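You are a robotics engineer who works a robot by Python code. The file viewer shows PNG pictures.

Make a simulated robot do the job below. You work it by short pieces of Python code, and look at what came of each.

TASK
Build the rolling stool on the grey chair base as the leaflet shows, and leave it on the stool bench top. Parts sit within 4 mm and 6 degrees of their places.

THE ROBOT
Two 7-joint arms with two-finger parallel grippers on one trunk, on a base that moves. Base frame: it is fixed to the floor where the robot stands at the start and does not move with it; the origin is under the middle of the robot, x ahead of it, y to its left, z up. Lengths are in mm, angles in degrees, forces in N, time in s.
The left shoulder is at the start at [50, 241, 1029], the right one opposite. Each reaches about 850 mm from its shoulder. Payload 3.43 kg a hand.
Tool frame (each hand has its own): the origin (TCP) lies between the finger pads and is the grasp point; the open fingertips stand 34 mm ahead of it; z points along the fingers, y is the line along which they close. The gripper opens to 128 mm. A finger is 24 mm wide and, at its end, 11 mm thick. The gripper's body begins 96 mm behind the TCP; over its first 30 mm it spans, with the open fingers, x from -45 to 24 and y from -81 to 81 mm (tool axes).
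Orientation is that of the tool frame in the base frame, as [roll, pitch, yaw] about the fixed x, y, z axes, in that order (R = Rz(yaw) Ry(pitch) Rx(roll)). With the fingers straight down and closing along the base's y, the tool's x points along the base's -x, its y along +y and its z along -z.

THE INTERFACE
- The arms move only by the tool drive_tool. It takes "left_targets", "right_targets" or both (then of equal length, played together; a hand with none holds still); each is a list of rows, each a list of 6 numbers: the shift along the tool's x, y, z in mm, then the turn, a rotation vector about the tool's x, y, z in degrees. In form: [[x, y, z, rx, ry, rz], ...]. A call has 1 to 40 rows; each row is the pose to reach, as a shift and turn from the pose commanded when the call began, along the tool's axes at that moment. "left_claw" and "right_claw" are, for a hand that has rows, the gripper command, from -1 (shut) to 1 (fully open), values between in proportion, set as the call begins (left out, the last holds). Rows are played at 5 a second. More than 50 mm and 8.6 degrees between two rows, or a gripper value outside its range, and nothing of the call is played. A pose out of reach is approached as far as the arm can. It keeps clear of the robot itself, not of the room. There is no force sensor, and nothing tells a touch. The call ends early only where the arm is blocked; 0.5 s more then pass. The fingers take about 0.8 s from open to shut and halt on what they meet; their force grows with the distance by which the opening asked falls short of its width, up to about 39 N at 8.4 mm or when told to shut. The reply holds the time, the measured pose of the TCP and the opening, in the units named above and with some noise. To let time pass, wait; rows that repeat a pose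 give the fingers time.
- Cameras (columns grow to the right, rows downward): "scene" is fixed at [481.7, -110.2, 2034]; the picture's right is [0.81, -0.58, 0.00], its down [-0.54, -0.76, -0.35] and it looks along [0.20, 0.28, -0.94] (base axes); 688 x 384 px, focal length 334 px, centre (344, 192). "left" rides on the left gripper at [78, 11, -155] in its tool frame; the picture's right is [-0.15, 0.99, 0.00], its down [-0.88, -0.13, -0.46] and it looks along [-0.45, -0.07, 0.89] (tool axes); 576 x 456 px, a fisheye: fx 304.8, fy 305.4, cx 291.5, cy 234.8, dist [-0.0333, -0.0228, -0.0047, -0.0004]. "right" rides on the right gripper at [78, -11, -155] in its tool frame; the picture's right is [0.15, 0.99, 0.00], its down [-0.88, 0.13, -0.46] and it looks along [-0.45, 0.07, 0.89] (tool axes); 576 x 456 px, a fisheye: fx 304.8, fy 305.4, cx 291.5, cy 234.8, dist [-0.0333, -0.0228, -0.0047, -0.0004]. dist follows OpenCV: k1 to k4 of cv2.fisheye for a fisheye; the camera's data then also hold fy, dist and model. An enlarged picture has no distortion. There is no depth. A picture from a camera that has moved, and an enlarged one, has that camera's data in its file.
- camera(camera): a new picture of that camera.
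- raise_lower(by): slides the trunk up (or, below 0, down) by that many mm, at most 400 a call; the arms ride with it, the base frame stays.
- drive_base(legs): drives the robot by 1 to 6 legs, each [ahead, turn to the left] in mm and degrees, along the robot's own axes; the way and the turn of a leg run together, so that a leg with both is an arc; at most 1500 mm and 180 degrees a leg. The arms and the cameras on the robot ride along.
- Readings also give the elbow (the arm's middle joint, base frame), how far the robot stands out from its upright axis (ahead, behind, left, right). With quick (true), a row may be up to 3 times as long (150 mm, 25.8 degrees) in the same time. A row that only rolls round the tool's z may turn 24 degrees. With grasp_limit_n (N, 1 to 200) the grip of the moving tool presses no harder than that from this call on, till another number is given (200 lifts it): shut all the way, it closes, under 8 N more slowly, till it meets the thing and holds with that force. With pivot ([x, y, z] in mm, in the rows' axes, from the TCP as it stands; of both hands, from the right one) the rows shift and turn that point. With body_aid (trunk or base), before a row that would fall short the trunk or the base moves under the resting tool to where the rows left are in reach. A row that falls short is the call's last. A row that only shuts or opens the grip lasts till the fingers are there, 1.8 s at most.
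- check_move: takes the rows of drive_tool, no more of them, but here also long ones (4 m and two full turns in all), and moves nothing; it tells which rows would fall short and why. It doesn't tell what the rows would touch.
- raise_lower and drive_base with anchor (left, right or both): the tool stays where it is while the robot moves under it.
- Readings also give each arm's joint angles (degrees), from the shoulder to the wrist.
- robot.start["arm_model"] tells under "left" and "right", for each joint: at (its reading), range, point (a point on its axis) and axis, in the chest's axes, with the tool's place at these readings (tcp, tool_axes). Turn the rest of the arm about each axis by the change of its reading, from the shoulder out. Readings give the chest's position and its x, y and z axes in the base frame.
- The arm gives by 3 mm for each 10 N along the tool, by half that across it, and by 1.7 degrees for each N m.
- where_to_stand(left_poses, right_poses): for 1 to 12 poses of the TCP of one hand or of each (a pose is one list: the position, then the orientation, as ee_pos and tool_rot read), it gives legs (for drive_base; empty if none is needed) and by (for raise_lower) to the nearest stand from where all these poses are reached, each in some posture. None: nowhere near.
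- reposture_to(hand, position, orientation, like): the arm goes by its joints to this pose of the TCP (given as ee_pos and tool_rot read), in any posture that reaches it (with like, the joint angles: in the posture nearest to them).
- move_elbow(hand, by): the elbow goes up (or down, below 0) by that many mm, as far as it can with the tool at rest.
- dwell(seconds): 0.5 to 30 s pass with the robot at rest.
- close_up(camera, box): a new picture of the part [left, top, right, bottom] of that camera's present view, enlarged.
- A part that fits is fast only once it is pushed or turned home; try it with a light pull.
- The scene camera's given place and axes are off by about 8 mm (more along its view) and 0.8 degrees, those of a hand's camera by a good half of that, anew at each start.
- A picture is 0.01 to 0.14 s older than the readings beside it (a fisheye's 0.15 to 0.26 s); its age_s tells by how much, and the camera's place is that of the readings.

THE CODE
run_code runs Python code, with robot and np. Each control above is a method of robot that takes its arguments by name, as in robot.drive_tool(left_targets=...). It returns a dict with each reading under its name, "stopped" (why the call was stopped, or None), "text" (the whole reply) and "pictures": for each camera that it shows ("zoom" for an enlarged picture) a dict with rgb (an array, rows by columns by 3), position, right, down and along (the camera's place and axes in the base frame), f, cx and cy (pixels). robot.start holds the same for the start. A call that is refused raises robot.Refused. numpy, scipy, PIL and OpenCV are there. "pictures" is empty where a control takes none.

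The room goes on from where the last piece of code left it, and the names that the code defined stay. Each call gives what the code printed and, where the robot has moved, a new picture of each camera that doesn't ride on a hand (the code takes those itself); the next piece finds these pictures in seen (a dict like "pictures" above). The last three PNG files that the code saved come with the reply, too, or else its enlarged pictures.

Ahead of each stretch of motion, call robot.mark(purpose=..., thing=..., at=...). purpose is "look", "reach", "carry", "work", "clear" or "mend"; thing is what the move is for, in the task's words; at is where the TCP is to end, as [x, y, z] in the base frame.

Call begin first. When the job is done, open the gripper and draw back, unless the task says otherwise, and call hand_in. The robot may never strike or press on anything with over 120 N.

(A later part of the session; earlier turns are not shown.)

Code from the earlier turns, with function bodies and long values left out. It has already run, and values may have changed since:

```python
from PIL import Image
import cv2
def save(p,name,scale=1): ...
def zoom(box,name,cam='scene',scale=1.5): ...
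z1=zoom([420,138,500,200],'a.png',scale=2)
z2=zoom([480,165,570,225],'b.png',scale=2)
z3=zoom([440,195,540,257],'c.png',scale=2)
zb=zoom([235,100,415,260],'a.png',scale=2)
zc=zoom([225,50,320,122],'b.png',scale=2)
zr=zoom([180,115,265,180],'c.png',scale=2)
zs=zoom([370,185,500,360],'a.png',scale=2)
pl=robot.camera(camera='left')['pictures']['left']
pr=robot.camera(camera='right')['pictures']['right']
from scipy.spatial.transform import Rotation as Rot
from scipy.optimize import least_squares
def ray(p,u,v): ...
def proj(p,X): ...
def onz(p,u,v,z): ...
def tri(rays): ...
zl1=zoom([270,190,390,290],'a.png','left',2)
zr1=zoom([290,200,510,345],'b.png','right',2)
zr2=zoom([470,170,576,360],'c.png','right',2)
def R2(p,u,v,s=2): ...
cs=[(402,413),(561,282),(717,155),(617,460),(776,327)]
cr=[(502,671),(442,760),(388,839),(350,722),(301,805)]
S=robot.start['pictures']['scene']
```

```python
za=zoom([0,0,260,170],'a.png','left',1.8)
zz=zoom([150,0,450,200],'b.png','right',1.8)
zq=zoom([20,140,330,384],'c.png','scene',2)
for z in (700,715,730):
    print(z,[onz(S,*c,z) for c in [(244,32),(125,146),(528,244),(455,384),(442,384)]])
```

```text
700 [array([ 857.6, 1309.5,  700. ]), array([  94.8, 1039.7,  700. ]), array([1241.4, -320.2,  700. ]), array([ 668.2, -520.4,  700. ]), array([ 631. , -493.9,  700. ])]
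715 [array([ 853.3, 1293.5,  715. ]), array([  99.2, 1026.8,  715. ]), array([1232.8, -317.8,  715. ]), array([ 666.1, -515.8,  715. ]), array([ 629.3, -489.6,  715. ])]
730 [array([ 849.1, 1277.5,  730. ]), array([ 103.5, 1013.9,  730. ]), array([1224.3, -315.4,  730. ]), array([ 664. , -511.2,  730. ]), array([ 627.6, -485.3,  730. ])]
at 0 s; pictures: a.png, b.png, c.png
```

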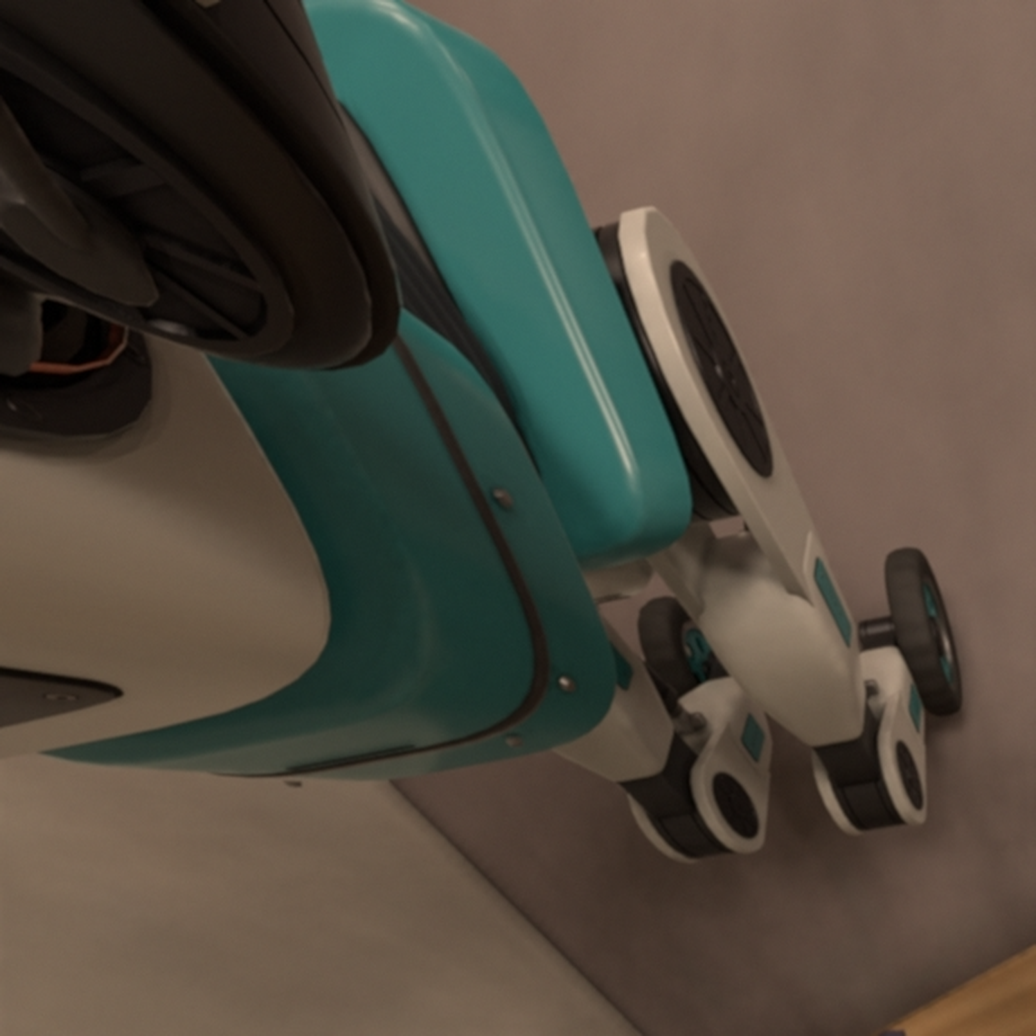

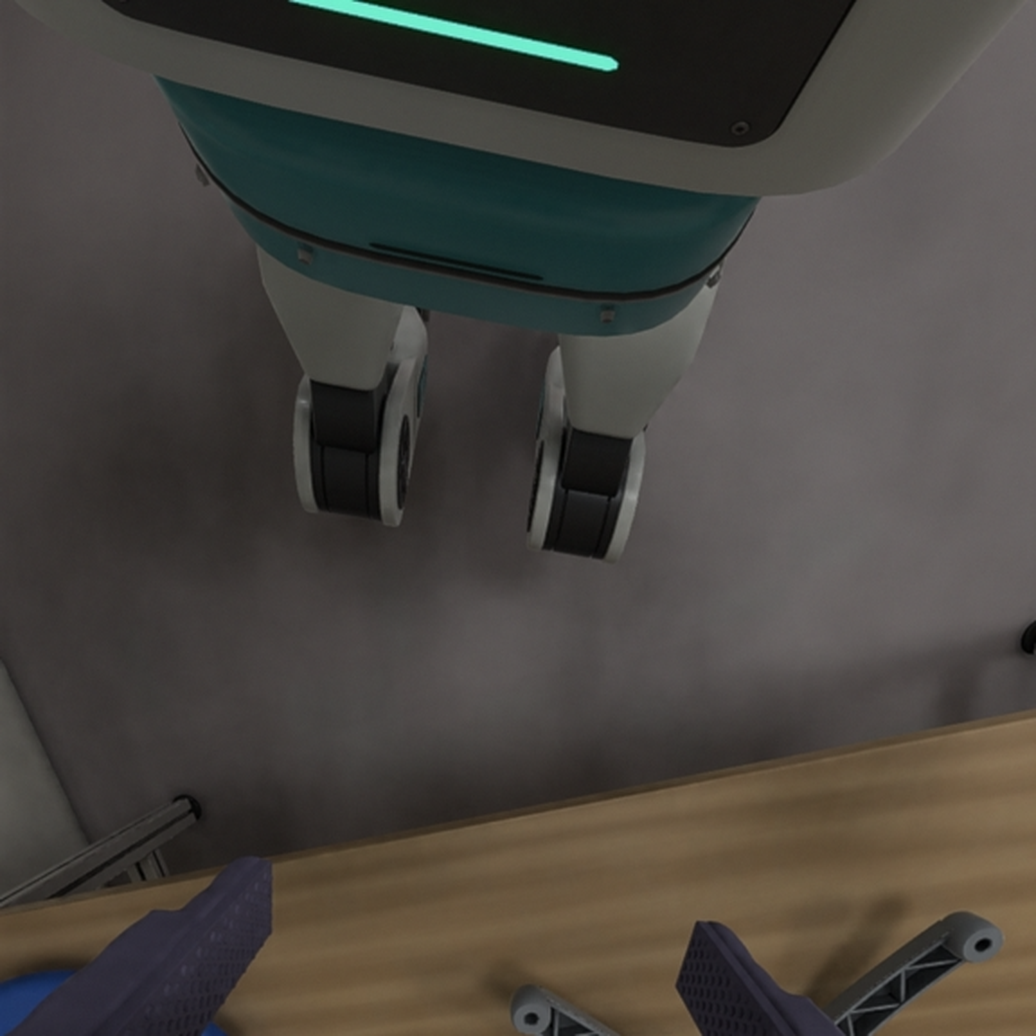

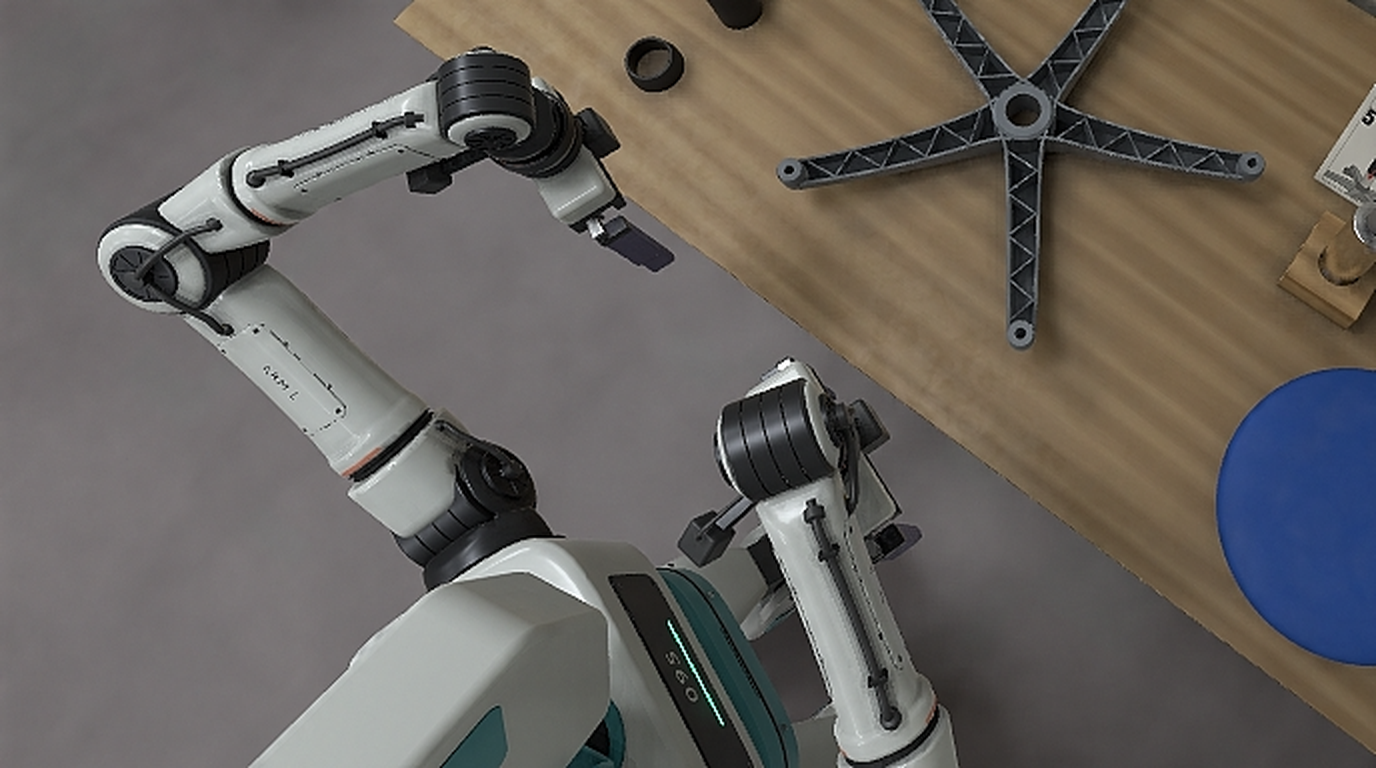

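```python
for n,a,b in [('side screw',(502,496),(715,275)),('FL screw',(566,682),(607,314)),('FR screw',(514,741),(304,254)),('R knee',(735,805),(402,463))]:
    print(n,tri([R2(za,*a,1.8),R2(zz,*b,1.8)]))
print('hip disc on y=150..190',[ (lambda o,d:o+d*(y-o[1])/d[1])(*R2(za,722,370,1.8)) for y in (130,150,170,190)])
print('pelvis corner',[ (lambda o,d:o+d*(y-o[1])/d[1])(*R2(za,635,470,1.8)) for y in (110,130,150,170,190)])
print('wheel',[ (lambda o,d:o+d*(z-o[2])/d[2])(*R2(za,940,635,1.8)) for z in (70,90,110)])
print('chest led',tri([R2(zz,615,65,1.8),R2(zq,669,621,2)]))
AM=robot.start['arm_model']
for h in AM:
    P=np.array(AM[h]['point']);A=np.array(AM[h]['axis'])
    print(h,np.linalg.norm(P[3]-P[1]),np.linalg.norm(P[5]-P[3]),np.linalg.norm(np.array(AM[h]['tcp'])-P[5]),np.linalg.norm(P[5]-P[1]))
def fk(h,q,full=False):
    m=AM[h];R=np.eye(3);t=np.zeros(3);pts=[];axs=[]
    for i in range(7):
        a=np.array(m['axis'][i]);a=a/np.linalg.norm(a);p=np.array(m['point'][i])
        pts.append(R@p+t);axs.append(R@a)
        Ri=Rot.from_rotvec(a*np.radians(q[i]-m['at'][i])).as_matrix()
        t=R@(p-Ri@p)+t;R=R@Ri
    pos=R@np.array(m['tcp'])+t; Rt=R@np.array(m['tool_axes']).T
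    return (pos,Rt,np.array(pts),np.array(axs)) if full else (pos,Rt)
for h in AM:
    for q in ([0,0,0,2,0,0,0],[90,0,0,2,0,0,0],[0,0,0,90,0,0,0],[0,0,0,90,0,90,0],[0,90,0,2,0,0,0]):
        p,R,pts,_=fk(h,q,True);print(h,q,p,'wrist',pts[5],'elbow',pts[3],'x',R[:,0],'z',R[:,2])
```

```text
side screw (array([ 72.2, 140.8, 831.6]), [42.3, 42.3])
FL screw (array([105. ,  86.8, 783.3]), [17.0, 17.0])
FR screw (array([  69.3, -122.3,  621.6]), [0.6, 0.6])
R knee (array([132.8, -68. , 395.1]), [9.1, 9.1])
hip disc on y=150..190 [array([-210.1,  130. ,  471.5]), array([-180.1,  150. ,  522.7]), array([-150.1,  170. ,  573.9]), array([-120.1,  190. ,  625.1])]
pelvis corner [array([-67.8, 110. , 650.3]), array([-48.9, 130. , 686.7]), array([-29.9, 150. , 723.2]), array([-11. , 170. , 759.6]), array([  7.9, 190. , 796. ])]
wheel [array([-108.8,  206.6,   70. ]), array([-103. ,  210.3,   90. ]), array([-97.1, 214.1, 110. ])]
chest led (array([ 147. ,   56.3, 1008.2]), [2.0, 2.0])
left 310.6812675395799 300.66898742637227 236.0003601692167 406.02572578594084
right 310.63531673008464 300.6442582189123 236.00033898280736 546.7292840154074
left [0, 0, 0, 2, 0, 0, 0] [  68.6  241.1 -846.4] wrist [  60.4  241.1 -610.6] elbow [  70.   241.1 -310. ] x [-1.  0. -0.] z [ 0. -0. -1.]
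left [90, 0, 0, 2, 0, 0, 0] [896.4 241.1  18.6] wrist [660.6 241.1  10.4] elbow [360.  241.1  20. ] x [ 0.  0. -1.] z [ 1. -0.  0.]
left [0, 0, 0, 90, 0, 0, 0] [ 606.   241.1 -330.2] wrist [ 370.   241.1 -330.1] elbow [  70.   241.1 -310. ] x [-0.  0. -1.] z [ 1.  0. -0.]
left [0, 0, 0, 90, 0, 90, 0] [370.  241.1 -94.1] wrist [ 370.   241.1 -330.1] elbow [  70.   241.1 -310. ] x [ 1.  0. -0.] z [ 0. -0.  1.]
left [0, 90, 0, 2, 0, 0, 0] [  68.6 1087.5   -0. ] wrist [ 60.4 851.7   0. ] elbow [ 70.  551.1  -0. ] x [-1.  0.  0.] z [ 0.  1. -0.]
right [0, 0, 0, 2, 0, 0, 0] [  68.8 -241.3 -846.3] wrist [  60.5 -241.2 -610.5] elbow [  70.1 -241.2 -310. ] x [-1.  0. -0.] z [ 0. -0. -1.]
right [90, 0, 0, 2, 0, 0, 0] [ 896.3 -241.3   18.8] wrist [ 660.5 -241.2   10.5] elbow [ 360.  -241.2   20.1] x [ 0.  0. -1.] z [ 1. -0.  0.]
right [0, 0, 0, 90, 0, 0, 0] [ 606.1 -241.2 -330. ] wrist [ 370.1 -241.1 -330. ] elbow [  70.1 -241.2 -310. ] x [ 0. -0. -1.] z [1. 0. 0.]
right [0, 0, 0, 90, 0, 90, 0] [ 370.  -241.2  -94. ] wrist [ 370.1 -241.1 -330. ] elbow [  70.1 -241.2 -310. ] x [1. 0. 0.] z [-0.  0.  1.]
right [0, 90, 0, 2, 0, 0, 0] [   68.7 -1087.5     0.1] wrist [  60.5 -851.7   -0. ] elbow [  70.1 -551.2    0. ] x [-1. -0. -0.] z [ 0. -1.  0.]
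at 0 s; pictures: none, as the robot has not moved
```

```python
for n,a,b in [('side screw',(566,682),(715,275)),('FL screw',(514,741),(607,314)),('FR screw',(292,783),(304,254)),('L knee front',(870,830),(578,556)),('R knee front',(700,858),(350,515))]:
    print(n,tri([R2(za,*a,1.8),R2(zz,*b,1.8)]))
zc1=zoom([236,78,276,110],'a.png','scene',2)
zg=zoom([395,185,465,250],'b.png','scene',2)
zse=zoom([70,200,230,330],'c.png','right',2)
print(zc1['f'])
```

```text
side screw (array([113.2, 129.9, 841.2]), [7.2, 7.2])
FL screw (array([134.9,  80.6, 840.8]), [7.1, 7.1])
FR screw (array([135.3, -70.5, 841.9]), [7.2, 7.2])
L knee front (array([194.6, 132.3, 455.6]), [10.1, 10.1])
R knee front (array([ 193.3, -111.3,  450.7]), [9.7, 9.7])
4009.7
at 0 s; pictures: a.png, b.png, c.png
```

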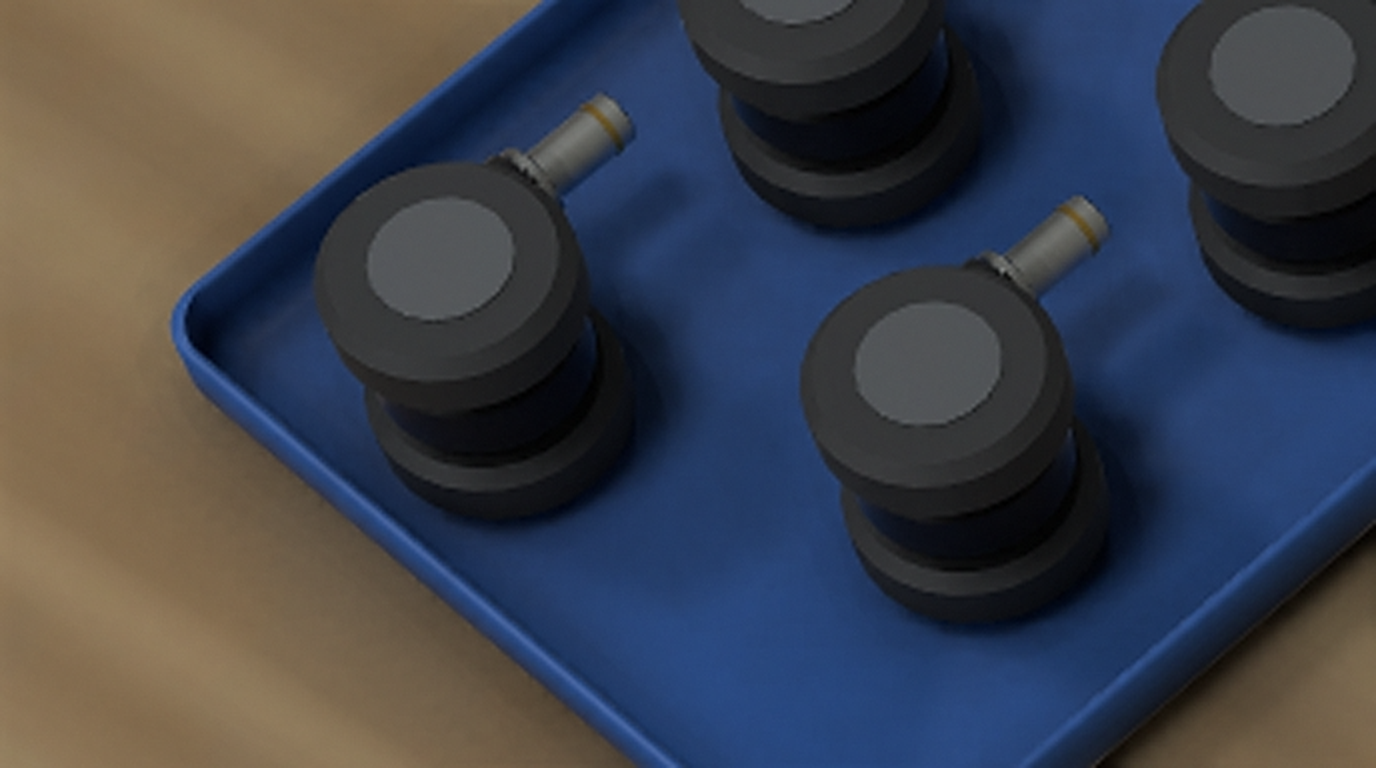

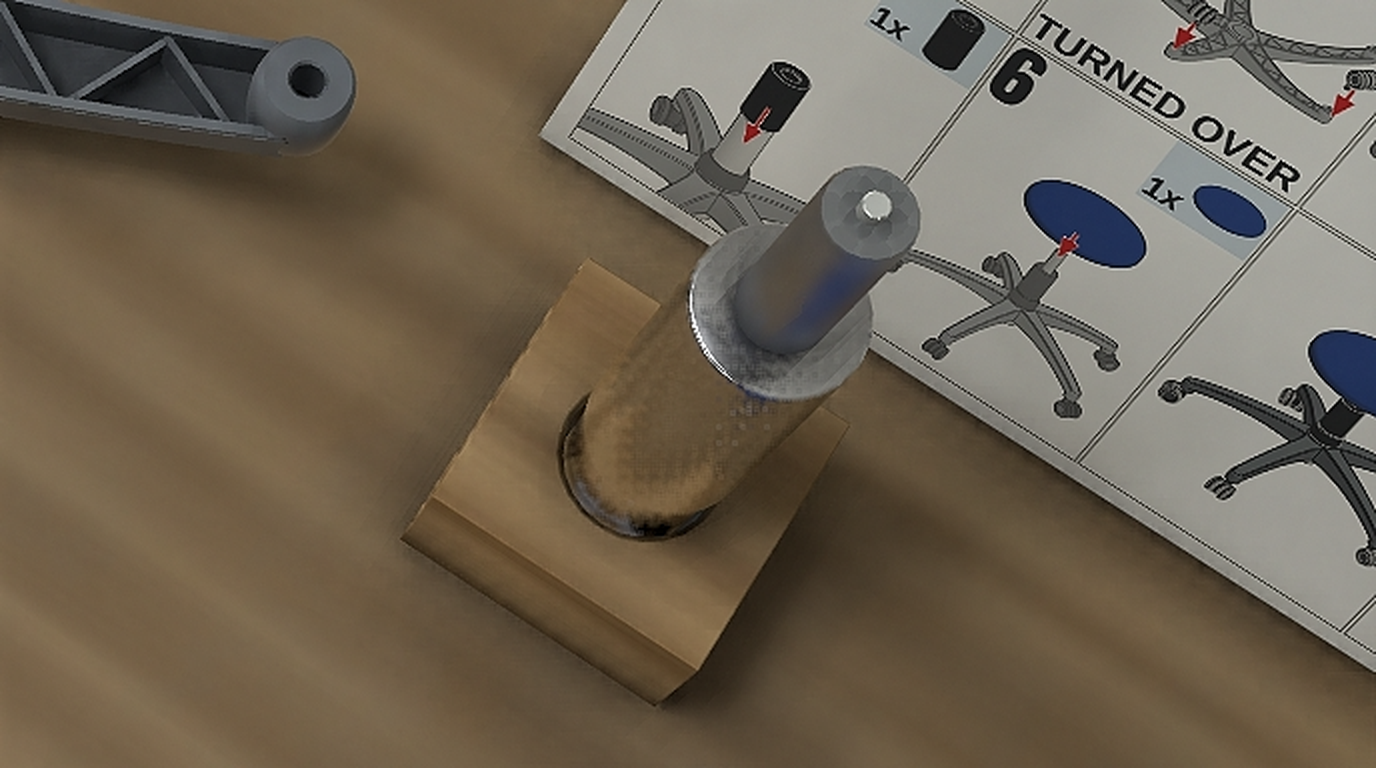

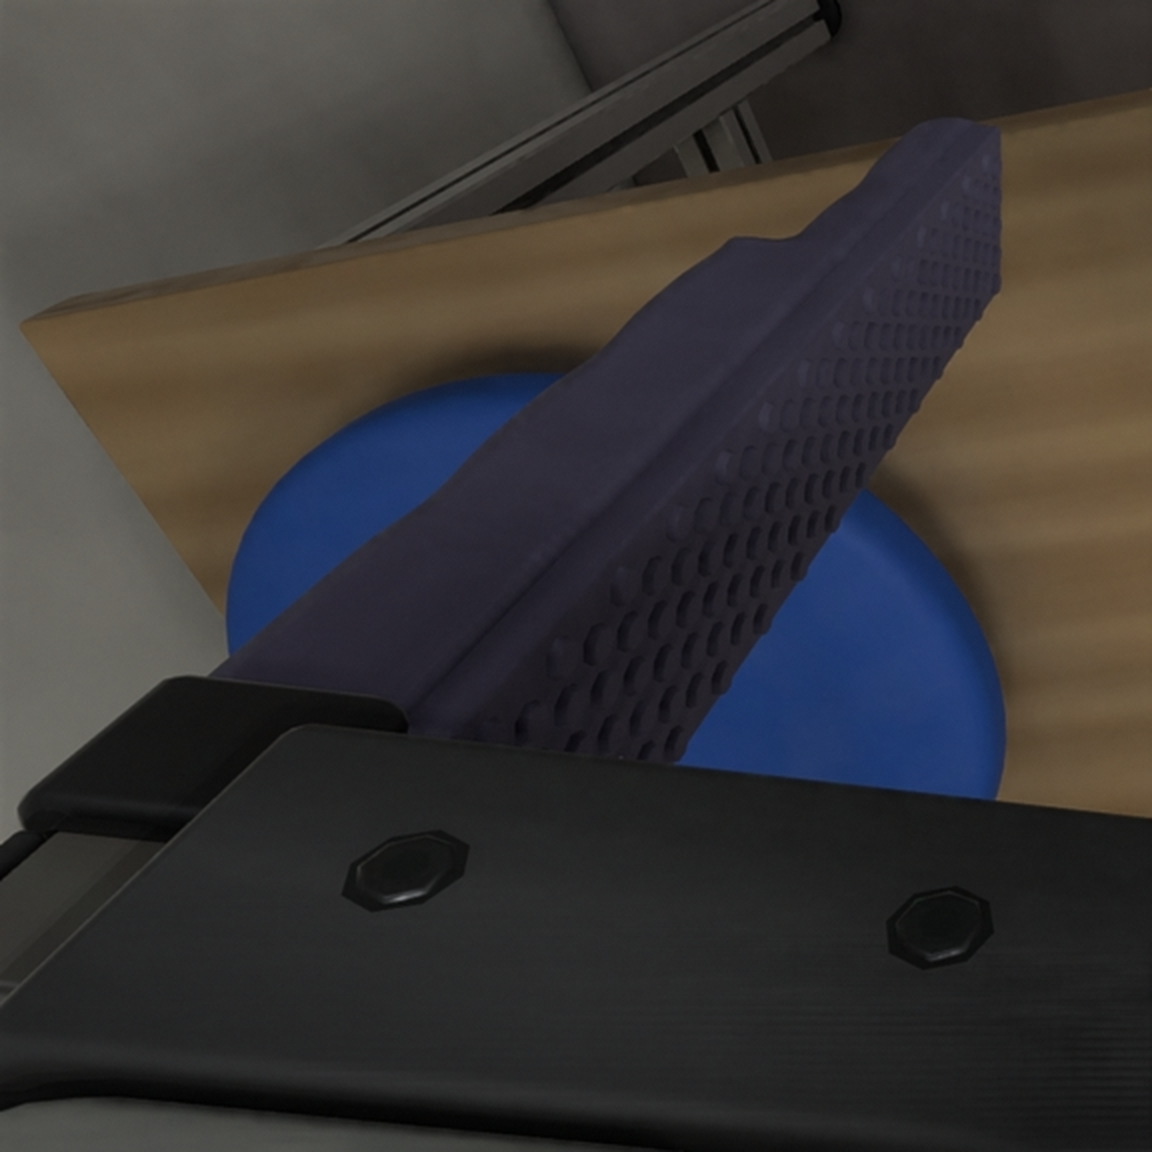

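```python
TH=np.radians(19.3); RB=Rot.from_euler('z',TH).as_matrix()
def toB(X): return np.asarray(X,float)@RB
def toW(X): return np.asarray(X,float)@RB.T
def Z2(p,u,v,z,s=2): return onz(p,(u+0.5)/s-0.5,(v+0.5)/s-0.5,z)
zt=773
c=Z2(zc1,440,258,zt);print('cap',toB(c),'cap dia',np.linalg.norm(Z2(zc1,367,258,zt)-Z2(zc1,514,258,zt)),'wheel dia',np.linalg.norm(Z2(zc1,314,275,zt-5)-Z2(zc1,589,275,zt-5)))
for zs_ in (741,745,749):
    t=Z2(zc1,613,113,zs_);b=Z2(zc1,535,172,zs_)
    d=(t-b)/np.linalg.norm(t-b)
    print(zs_,'tip',toB(t-c),'base',toB(b-c),'dir',np.degrees(np.arctan2(toB(d)[1],toB(d)[0])),'along',(t-c)@d,(b-c)@d,'offset',np.cross(d,t-c)[2])
# lower wheel centre -> width
for zl in (718,722,726,730): print(zl,toB(Z2(zc1,501,400,zl)-c))
# sockets
sk={'A':(331,450),'B':(684,700),'C':(1037,441),'D':(886,85),'E':(486,90)}
SK={k:toB(Z2(zb,*v,826)) for k,v in sk.items()}
ctr=np.mean(list(SK.values()),0);print('ctr',ctr)
for k,v in SK.items(): print(k,v,np.linalg.norm(v-ctr),np.degrees(np.arctan2(*(v-ctr)[1::-1])))
for z in (770,780,790): print(z,toB(Z2(zb,688,361,z)))
print('hub od',np.linalg.norm(Z2(zb,645,361,781)-Z2(zb,731,361,781)),'id',np.linalg.norm(Z2(zb,661,361,781)-Z2(zb,716,361,781)))
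# lift
for z in (745,755,765): print('blk',z,[toB(Z2(zg,*p,z)) for p in [(432,497),(698,671),(849,425),(590,259),(645,455)]])
print('blk bottom',[toB(Z2(zg,*p,715)) for p in [(402,539),(657,707)]])
for z in (860,880,900,920): print('lift shoulder',z,toB(Z2(zg,781,312,z)))
for z in (950,970,990,1010): print('lift top',z,toB(Z2(zg,871,212,z)))
print('ring',[toB(Z2(zr,493,512,z)) for z in (745,755)],toB(Z2(zr,537,552,715)))
print('sleeve',[toB(Z2(zr,748,190,z)) for z in (815,825)],toB(Z2(zr,838,332,715)))
pts=[(660,316),(474,510),(700,731),(873,540),(530,372),(815,395),(540,665),(825,680)]
for z in (740,760,780):
    P=np.array([toB(Z2(zs,*p,z))[:2] for p in pts]);s=least_squares(lambda x:np.linalg.norm(P-x[:2],axis=1)-x[2],[650,-500,170]);print('seat',z,s.x,s.fun)
```

```text
cap [948.9 658.9 773. ] cap dia 27.814591392321418 wheel dia 52.19430069179368
741 tip [ 58.8  18.3 -32. ] base [ 39.4  21.6 -32. ] dir -9.623592779693599 along 54.945235052042 35.26950121591193 offset 27.891039868837378
745 tip [ 57.   15.4 -28. ] base [ 37.7  18.7 -28. ] dir -9.623592779693118 along 53.633582196628325 34.018716833309156 offset 24.717972459498373
749 tip [ 55.2  12.5 -24. ] base [ 35.9  15.8 -24. ] dir -9.623592779693288 along 52.321929341214364 32.76793245070614 offset 21.54490505016
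718 [  4.7   8.3 -55. ]
722 [  3.    5.5 -51. ]
726 [  1.4   2.7 -47. ]
730 [ -0.2  -0.2 -43. ]
ctr [810.5 109.4 826. ]
A [569.4 284.  826. ] 297.7294051041039 144.0905517739417
B [570.5 -66.8 826. ] 297.7847405496144 -143.7239524757964
C [ 902.5 -173.9  826. ] 297.8956763681407 -72.00994192659148
D [1108.1  110.6  826. ] 297.58407160428783 0.22577191599239968
E [902.1 393.1 826. ] 298.1580797513186 72.10344073840271
770 [814.5 113.  770. ]
780 [811.3 110.  780. ]
790 [808.2 107.1 790. ]
hub od 72.98615983591503 id 46.67719524389912
blk 745 [array([ 833.2, -281.7,  745. ]), array([ 833.5, -384.1,  745. ]), array([ 935.7, -383.5,  745. ]), array([ 935.9, -282.1,  745. ]), array([ 886.9, -332.6,  745. ])]
blk 755 [array([ 830. , -281.5,  755. ]), array([ 830.2, -383.2,  755. ]), array([ 931.7, -382.5,  755. ]), array([ 931.9, -282. ,  755. ]), array([ 883.3, -332. ,  755. ])]
blk 765 [array([ 826.7, -281.4,  765. ]), array([ 827. , -382.2,  765. ]), array([ 927.6, -381.6,  765. ]), array([ 927.9, -281.8,  765. ]), array([ 879.7, -331.5,  765. ])]
blk bottom [array([ 824.3, -281.4,  715. ]), array([ 824.5, -381.8,  715. ])]
lift shoulder 860 [ 909.1 -337.6  860. ]
lift shoulder 880 [ 900.7 -336.4  880. ]
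lift shoulder 900 [ 892.3 -335.1  900. ]
lift shoulder 920 [ 884.  -333.8  920. ]
lift top 950 [ 912.8 -338.2  950. ]
lift top 970 [ 903.7 -336.8  970. ]
lift top 990 [ 894.5 -335.4  990. ]
lift top 1010 [ 885.4 -334.  1010. ]
ring [array([591.9, 581.6, 745. ]), array([590.5, 575.1, 755. ])] [593.3 576.7 715. ]
sleeve [array([726.7, 549.6, 815. ]), array([724.2, 542.9, 825. ])] [726.  547.3 715. ]
seat 740 [ 640.8 -500.7  165.6] [ 1.2  1.6 -2.1  0.1 -1.4 -1.4 -0.3  2.3]
seat 760 [ 637.3 -497.   163. ] [ 1.2  1.6 -2.1  0.1 -1.4 -1.4 -0.3  2.3]
seat 780 [ 633.9 -493.3  160.5] [ 1.2  1.6 -2.   0.1 -1.3 -1.4 -0.3  2.3]
at 0 s; pictures: none, as the robot has not moved
```

```python
def S2(p,u,v,s=2):  # zoom px -> scene px
    o,d=R2(p,u,v,s); return proj(S,o+1000*d)
cor=np.array([S2(z1,625,21),S2(z2,1217,516),S2(z3,931,749),S2(z1,160,722)])
print(cor)
W_,H_=2000,1300
Hm=cv2.getPerspectiveTransform(np.float32([[0,0],[W_,0],[W_,H_],[0,H_]]),np.float32(cor))
def panel(x0,y0,x1,y1,sc=1.5):
    c=cv2.perspectiveTransform(np.float32([[[x0,y0],[x1,y0],[x1,y1],[x0,y1]]]),Hm)[0]
    z=zoom([float(c[:,0].min()),float(c[:,1].min()),float(c[:,0].max()),float(c[:,1].max())],None)
    X,Y=np.meshgrid(np.arange(x0,x1,1/sc),np.arange(y0,y1,1/sc))
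    q=cv2.perspectiveTransform(np.stack([X,Y],-1).astype(np.float32),Hm)
    d=(q[...,0:1]-S['cx'])/S['f']*S['right']+(q[...,1:2]-S['cy'])/S['f']*S['down']+S['along']
    m=proj(z,S['position']+1000*d).astype(np.float32)
    return cv2.remap(z['rgb'],m[...,0],m[...,1],cv2.INTER_CUBIC)
Image.fromarray(np.hstack([panel(520,170,1000,720),panel(1000,170,1480,720)])).save('a.png')
Image.fromarray(np.hstack([panel(1000,720,1480,1270),panel(1480,720,1960,1270)])).save('b.png')
Image.fromarray(np.hstack([panel(1480,170,1960,720),panel(40,720,520,1270)])).save('c.png')
print([toB(onz(S,*c,715)) for c in cor[2:]])
```

```text
[[454.9 139.6]
 [566.3 205.3]
 [509.6 255.4]
 [417.3 196.2]]
[array([ 974.7, -667.3,  715. ]), array([ 977.8, -243.9,  715. ])]
at 0 s; pictures: a.png, b.png, c.png
```

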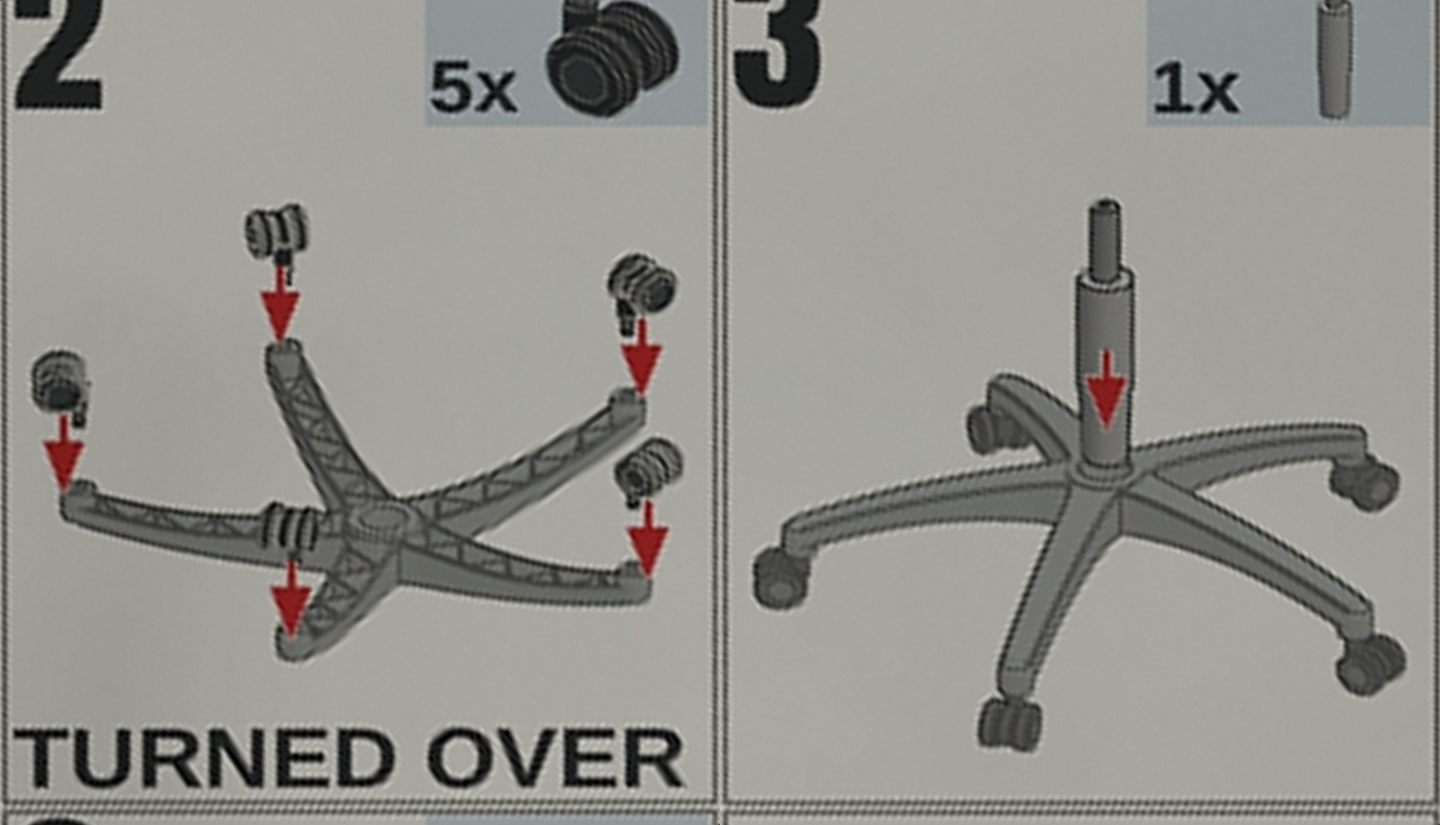

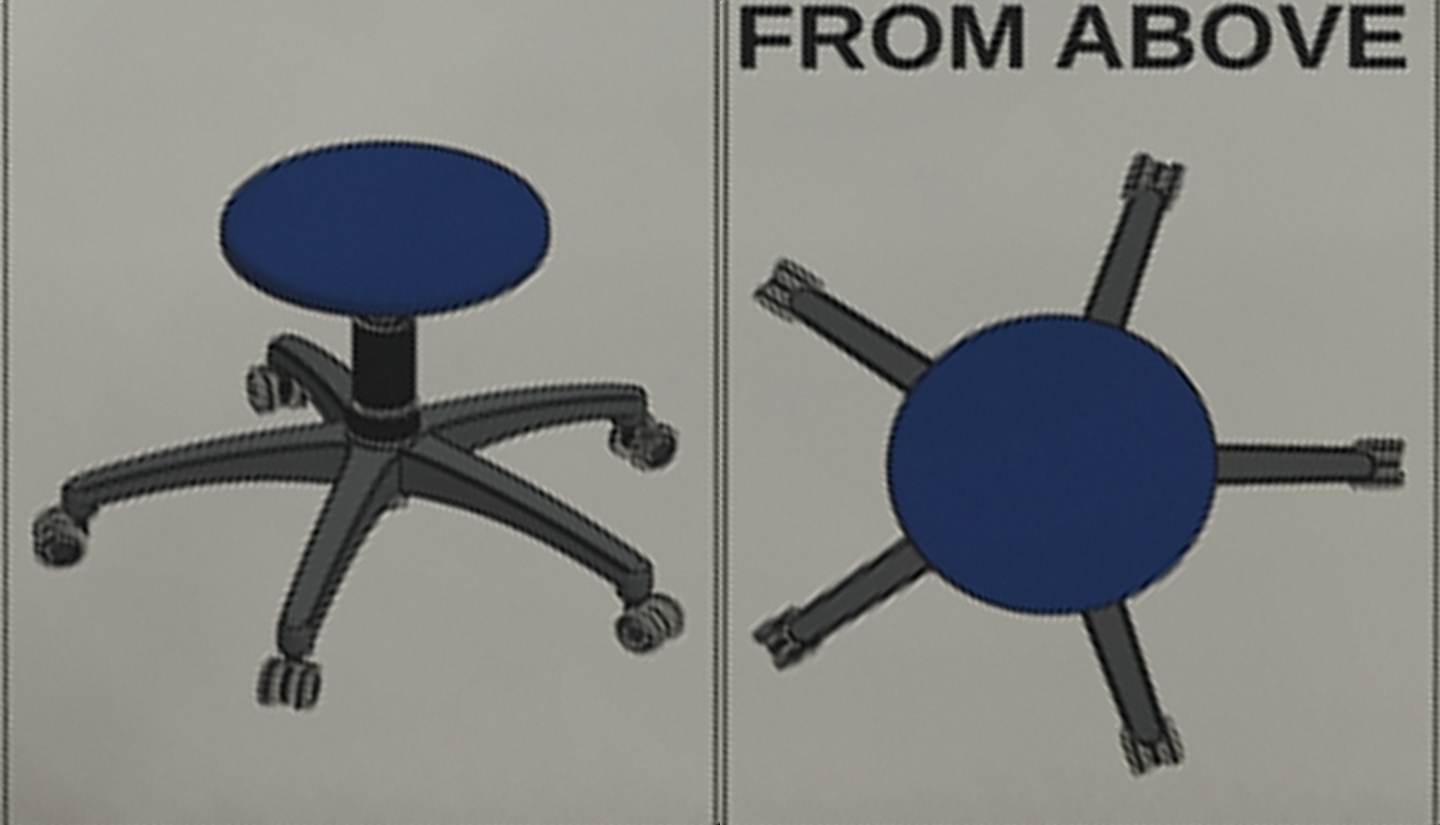

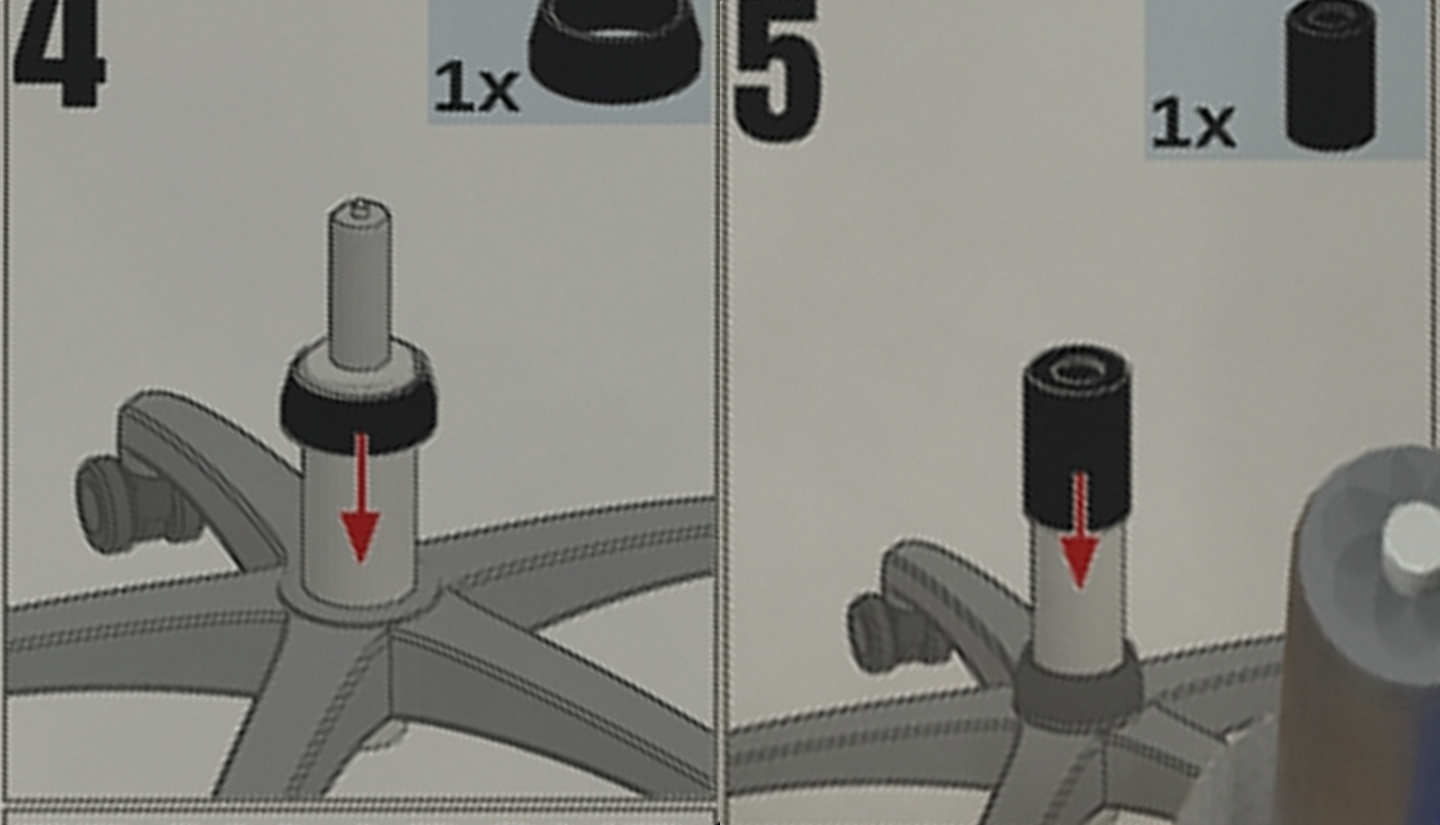

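```python
for h in AM:
    p,R,pts,ax=fk(h,[0]*7,True);print(h,p,'\n',np.round(R,2).tolist(),'\n',pts.tolist(),'\n',np.round(ax,2).tolist())
```

```text
left [  49.9  241.1 -846. ] 
 [[-1.0, 0.0, -0.0], [0.0, 1.0, -0.0], [0.0, -0.0, -1.0]] 
 [[50.0, 176.7, 0.0], [50.0, 241.1, 0.0], [50.027228478292024, 241.10065062330293, -93.05207820455519], [70.01586751278953, 241.079469657695, -310.03579616725216], [49.98763512563664, 241.07874438735297, -406.0379310753895], [49.919032271141845, 241.10669838896945, -610.0394372272367], [49.92786081259331, 241.07335660078533, -665.0395173215602]] 
 [[0.0, -1.0, 0.0], [1.0, 0.0, 0.0], [0.0, 0.0, 1.0], [0.0, -1.0, 0.0], [-0.0, 0.0, 1.0], [-0.0, -1.0, 0.0], [0.0, 0.0, 1.0]]
right [  50.1 -241.3 -846. ] 
 [[-1.0, 0.0, 0.0], [0.0, 1.0, -0.0], [-0.0, -0.0, -1.0]] 
 [[50.0, -176.8, 0.0], [50.0, -241.19999999999996, 0.0], [50.00213712240984, -241.18315999008232, -92.9904818346844], [70.08038991388389, -241.2091605105713, -309.98419853822077], [50.02788649400844, -241.20604354917907, -405.89919787033995], [50.045348606584895, -241.16994619723013, -609.9621744046829], [50.042631052519425, -241.19371851440252, -664.9622601090873]] 
 [[0.0, -1.0, 0.0], [-1.0, 0.0, -0.0], [0.0, -0.0, -1.0], [0.0, -1.0, 0.0], [0.0, -0.0, -1.0], [-0.0, -1.0, 0.0], [0.0, -0.0, -1.0]]
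at 0 s; pictures: none, as the robot has not moved
```

```python
def Rx(a): return Rot.from_euler('x',a,degrees=True).as_matrix()
def Ry(a): return Rot.from_euler('y',a,degrees=True).as_matrix()
def Rz(a): return Rot.from_euler('z',a,degrees=True).as_matrix()
R0=np.diag([-1.,1,-1]); LIM=np.array(AM['left']['range'])
def wrap(a): return (a+180)%360-180
PSI=np.arange(-180,180,3.)
def ik_all(h,p,R):
    """p,R in chest frame -> q (n,7), elbow (n,3), psi"""
    s=1 if h=='left' else -1; Sh=np.array([50,s*241.15,0.])
    w=p-236*R[:,2]-Sh; D=np.linalg.norm(w)
    a=np.array([20,0,-310.]);b=np.array([-20,0,-300.]);la,lb=np.linalg.norm(a),np.linalg.norm(b)
    c=(D*D-la*la-lb*lb)/(2*la*lb)
    if abs(c)>1: return None
    q4=np.degrees(np.arccos(c))+np.degrees(np.arctan2(20,310)+np.arctan2(20,300))
    R4=Ry(-q4); w0=a+R4@b; n0=w0/np.linalg.norm(w0); e0=a-(a@n0)*n0; e0/=np.linalg.norm(e0)
    F0=np.stack([n0,e0,np.cross(n0,e0)],1)
    n=w/D; dn=np.array([0,0,-1.]);dn=dn-(dn@n)*n;dn/=np.linalg.norm(dn); out=s*np.cross(n,dn)
    e=np.cos(np.radians(PSI))[:,None]*dn+np.sin(np.radians(PSI))[:,None]*out
    F=np.stack([np.tile(n,(len(PSI),1)),e,np.cross(n,e)],2)
    R3=F@F0.T
    E=Rot.from_matrix(R3).as_euler('YXZ',degrees=True)
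    Wm=np.transpose(R3@R4,(0,2,1))@R@R0
    Z=Rot.from_matrix(Wm).as_euler('ZYZ',degrees=True)
    el=Sh+R3@a; Q=[];EL=[];PS=[]
    for e1,e2,e3 in [(E[:,0],E[:,1],E[:,2]),(E[:,0]+180,180-E[:,1],E[:,2]+180)]:
        for z1,z2,z3 in [(Z[:,0],Z[:,1],Z[:,2]),(Z[:,0]+180,-Z[:,1],Z[:,2]+180)]:
            Q.append(wrap(np.stack([-e1,s*e2,s*e3,np.full(len(PSI),q4),s*z1,-z2,s*z3],1)));EL.append(el);PS.append(PSI)
    Q=np.vstack(Q);EL=np.vstack(EL);PS=np.hstack(PS)
    mg=np.minimum(Q-LIM[:,0],LIM[:,1]-Q).min(1)
    k=mg>0
    return Q[k],EL[k],PS[k],mg[k]
import warnings; warnings.filterwarnings('ignore')
def chest(stand,p,R):
    u,v,hd,zc=stand; M=Rz(hd); return M.T@(np.asarray(p,float)-[u,v,zc]),M.T@R
def toolR(az,tilt,cam='up'):
    """tool z: azimuth az, tilt from straight down; closing axis horizontal; camera on the upper/front or lower/back side"""
    z=Rz(az)@np.array([np.sin(np.radians(tilt)),0,-np.cos(np.radians(tilt))])
    x=Rz(az)@np.array([np.cos(np.radians(tilt)),0,np.sin(np.radians(tilt))])
    if cam!='up': x=-x
    return np.stack([x,np.cross(z,x),z],1)
def show(h,stand,p,R,name=''):
    r=ik_all(h,*chest(stand,p,R))
    if r is None or len(r[0])==0: print(name,'NONE','far' if r is None else 'limits');return
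    Q,EL,PS,mg=r
    s=name
    for sg in (-1,1):
        k=(np.sign(Q[:,5])==sg)&(PS>-30)
        if k.any():
            i=np.argmax(np.where(k,mg,-1)); s+=f" | psi {PS[k].min():.0f}..{PS[k].max():.0f} best {PS[i]:.0f} m{mg[i]:.0f} {np.round(Q[i]).astype(int).tolist()}"
        else: s+=' | -'
    print(s)
p,R=fk('left',AM['left']['at']);Q,EL,PS,mg=ik_all('left',p,R);i=np.argmin(np.abs(Q-AM['left']['at']).sum(1));print(Q[i],PS[i])
p,R=fk('right',AM['right']['at']);Q,EL,PS,mg=ik_all('right',p,R);i=np.argmin(np.abs(Q-AM['right']['at']).sum(1));print(Q[i],PS[i])
CAS=[toB(Z2(zc,*c,773)) for c in cs];print(CAS)
HUB=np.array([810.5,109.4,0])
def pol(r,a,z,c=None):
    c=HUB if c is None else c
    return np.array([c[0]+r*np.cos(np.radians(a)),c[1]+r*np.sin(np.radians(a)),z])
for stand in [(272,330,-10,1029),(272,370,-15,1029)]:
    print(stand);al=50
    for i,c in enumerate(CAS):
        R=toolR(-9.6,al);show('left',stand,np.array([c[0],c[1],745])-12*R[:,2],R,f'cas{i}')
    R=toolR(-18,90-al,'down');show('left',stand,pol(318,72,860)-12*R[:,2],R,'ins')
    for a in (72,108,144):
        for t in (30,45): show('right',stand,pol(205,a,790),toolR(a,t),f'hold {a} {t}')
```

```text
[  13.7  125.8   11.9  104.3  131.8 -103.9   19.2] 105.0
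[ 131.1   -2.4  -80.6   60.7  125.  -113.9   74.2] 108.0
[array([949.1, 659. , 773. ]), array([1040.4,  647.9,  773. ]), array([1132.2,  636.1,  773. ]), array([983.5, 568.9, 773. ]), array([1075.7,  557.1,  773. ])]
(272, 330, -10, 1029)
cas0 | psi -27..165 best 102 m44 [80, 74, -101, 96, 45, -29, -128] | psi -9..156 best 84 m31 [38, 70, -48, 96, -133, 39, 35]
cas1 | psi -27..132 best 111 m31 [90, 56, -115, 71, 67, -20, -141] | psi -6..132 best 99 m48 [78, 58, -95, 71, -116, 26, 31]
cas2 | psi -27..138 best -27 m22 [67, 14, 34, 24, 1, -46, 143] | psi -6..147 best 21 m22 [65, 23, -12, 24, -141, 42, -24]
cas3 | psi -27..150 best 96 m51 [76, 60, -93, 92, 39, -38, -121] | psi 9..141 best 93 m23 [72, 60, -87, 92, -141, 40, 57]
cas4 | psi -27..138 best 105 m38 [85, 43, -106, 63, 60, -27, -134] | psi 9..138 best 102 m43 [83, 43, -102, 63, -121, 28, 44]
ins | psi -24..135 best 78 m40 [79, 46, -72, 104, 55, -75, 50] | psi -24..135 best 81 m40 [83, 46, -77, 104, -124, 73, -129]
hold 72 30 | psi -9..138 best 90 m27 [87, 4, -91, 50, 108, -63, 139] | psi -9..150 best 90 m27 [87, 4, -91, 50, -72, 63, -41]
hold 72 45 | psi -18..147 best 87 m36 [82, 13, -89, 59, 116, -51, 131] | psi -18..147 best 87 m36 [82, 13, -89, 59, -64, 51, -49]
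hold 108 30 | psi 15..135 best 87 m36 [85, 13, -89, 72, 112, -74, 117] | psi 15..150 best 87 m36 [85, 13, -89, 72, -68, 74, -63]
hold 108 45 | psi 3..120 best 84 m40 [80, 17, -86, 68, 124, -72, 105] | psi 3..147 best 87 m40 [81, 17, -89, 68, -53, 70, -76]
hold 144 30 | psi 51..141 best 105 m36 [98, 22, -107, 87, 128, -78, 83] | psi 51..150 best 108 m37 [100, 21, -110, 87, -49, 77, -99]
hold 144 45 | psi 51..129 best 99 m27 [89, 21, -102, 75, 136, -88, 75] | psi 51..147 best 111 m31 [96, 19, -114, 75, -34, 84, -111]
(272, 370, -15, 1029)
cas0 | psi -27..168 best 90 m41 [37, 76, -51, 103, 39, -39, -130] | psi -6..162 best 78 m24 [18, 69, -25, 103, -140, 45, 39]
cas1 | psi -27..162 best 105 m41 [85, 63, -106, 79, 53, -27, -130] | psi 0..156 best 105 m37 [85, 63, -106, 79, -127, 27, 50]
cas2 | psi -27..123 best -27 m26 [58, 10, 37, 44, -1, -54, 146] | psi 0..141 best 63 m42 [62, 40, -50, 44, -122, 38, 4]
cas3 | psi -27..153 best 84 m46 [55, 62, -67, 98, 33, -48, -124] | psi 18..141 best 93 m18 [69, 63, -86, 98, -146, 45, 64]
cas4 | psi -27..135 best 99 m46 [80, 49, -98, 71, 49, -34, -126] | psi 18..135 best 108 m35 [88, 48, -111, 71, -129, 30, 60]
ins | psi -24..135 best 81 m37 [82, 47, -76, 107, 54, -76, 57] | psi -24..135 best 81 m37 [82, 47, -76, 107, -126, 76, -123]
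hold 72 30 | psi -9..138 best 90 m22 [87, -1, -91, 42, 111, -66, 130] | psi -9..150 best 90 m22 [87, -1, -91, 42, -69, 66, -50]
hold 72 45 | psi -18..123 best 87 m31 [82, 8, -89, 50, 121, -55, 122] | psi -18..147 best 87 m31 [82, 8, -89, 50, -59, 55, -58]
hold 108 30 | psi 18..135 best 87 m33 [85, 10, -89, 67, 113, -77, 110] | psi 18..150 best 87 m33 [85, 10, -89, 67, -67, 77, -70]
hold 108 45 | psi 6..120 best 84 m36 [80, 13, -86, 61, 125, -77, 98] | psi 6..147 best 87 m36 [82, 13, -89, 61, -52, 76, -83]
hold 144 30 | psi 54..144 best 108 m33 [99, 19, -109, 83, 131, -81, 75] | psi 54..150 best 111 m35 [101, 18, -112, 83, -47, 80, -106]
hold 144 45 | psi 57..132 best 105 m23 [92, 17, -107, 68, 140, -92, 67] | psi 57..147 best 117 m27 [98, 14, -119, 68, -30, 88, -119]
at 0 s; pictures: none, as the robot has not moved
```

```python
for z in (705,715,725):
    print(z,'R',[toB(Z2(zr1,*p,z))[:2] for p in [(0,117),(560,12)]],[toB(Z2(zse,*p,z))[:2] for p in [(22,327),(1150,101)]],'L',[toB(Z2(pl,*p,z,1.5))[:2] for p in [(350,243),(560,148),(812,72)]])
fl=zoom([120,130,460,330],'a.png','left',2)
fr=zoom([120,130,460,330],'b.png','right',2)
def rpy2R(r): return Rot.from_euler('xyz',r,degrees=True).as_matrix()
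st=robot.start
for h,z in (('left',fl),('right',fr)):
    p=np.array(st[h+'_ee_pos']);R=rpy2R(st[h+'_tool_rot'])
    print(h,[ (proj(z,p+R@np.array([x,y,34]))+0.5)*2-0.5 for x in (-12,12) for y in (-64,64)])
    for _ in range(3):
        r=robot.camera(camera=h);c=r['pictures'][h];print(c['position'],np.round(c['along'],4).tolist(),[k for k in r if k not in('pictures','text')])
```

```text
705 R [array([437.1, -93.9]), array([438.2, 180.9])] [array([ 439.4, -724.1]), array([ 435.3, -216.3])] L [array([413. , 177.5]), array([421.8, 441.6]), array([421.2, 946.5])]
715 R [array([434.5, -93.3]), array([435.6, 176.7])] [array([ 436.8, -712.7]), array([ 432.8, -213.7])] L [array([411.8, 180.3]), array([420.4, 439.3]), array([419.9, 934.3])]
725 R [array([431.9, -92.7]), array([433. , 172.5])] [array([ 434.2, -701.2]), array([ 430.2, -211. ])] L [array([410.7, 183.2]), array([419.1, 437. ]), array([418.5, 922.1])]
left [array([336.3, 598.1]), array([856.1, 529.6]), array([308.5, 508.8]), array([856.1, 432.6])]
[ 226.4  421.1 1216.7] [0.4518, -0.065, -0.8898] ['stopped', 'taken']
[ 226.4  421.1 1216.7] [0.4518, -0.065, -0.8898] ['stopped', 'taken']
[ 226.4  421.1 1216.7] [0.4518, -0.065, -0.8898] ['stopped', 'taken']
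right [array([299.9, 538. ]), array([817.2, 607.2]), array([299.8, 441.9]), array([844.4, 518.9])]
[ 292.1   37.  1285.4] [0.4501, 0.0655, -0.8906] ['stopped', 'taken']
[ 292.1   37.  1285.4] [0.4501, 0.0655, -0.8906] ['stopped', 'taken']
[ 292.1   37.  1285.4] [0.4501, 0.0655, -0.8906] ['stopped', 'taken']
at 0 s; pictures: a.png, b.png
```

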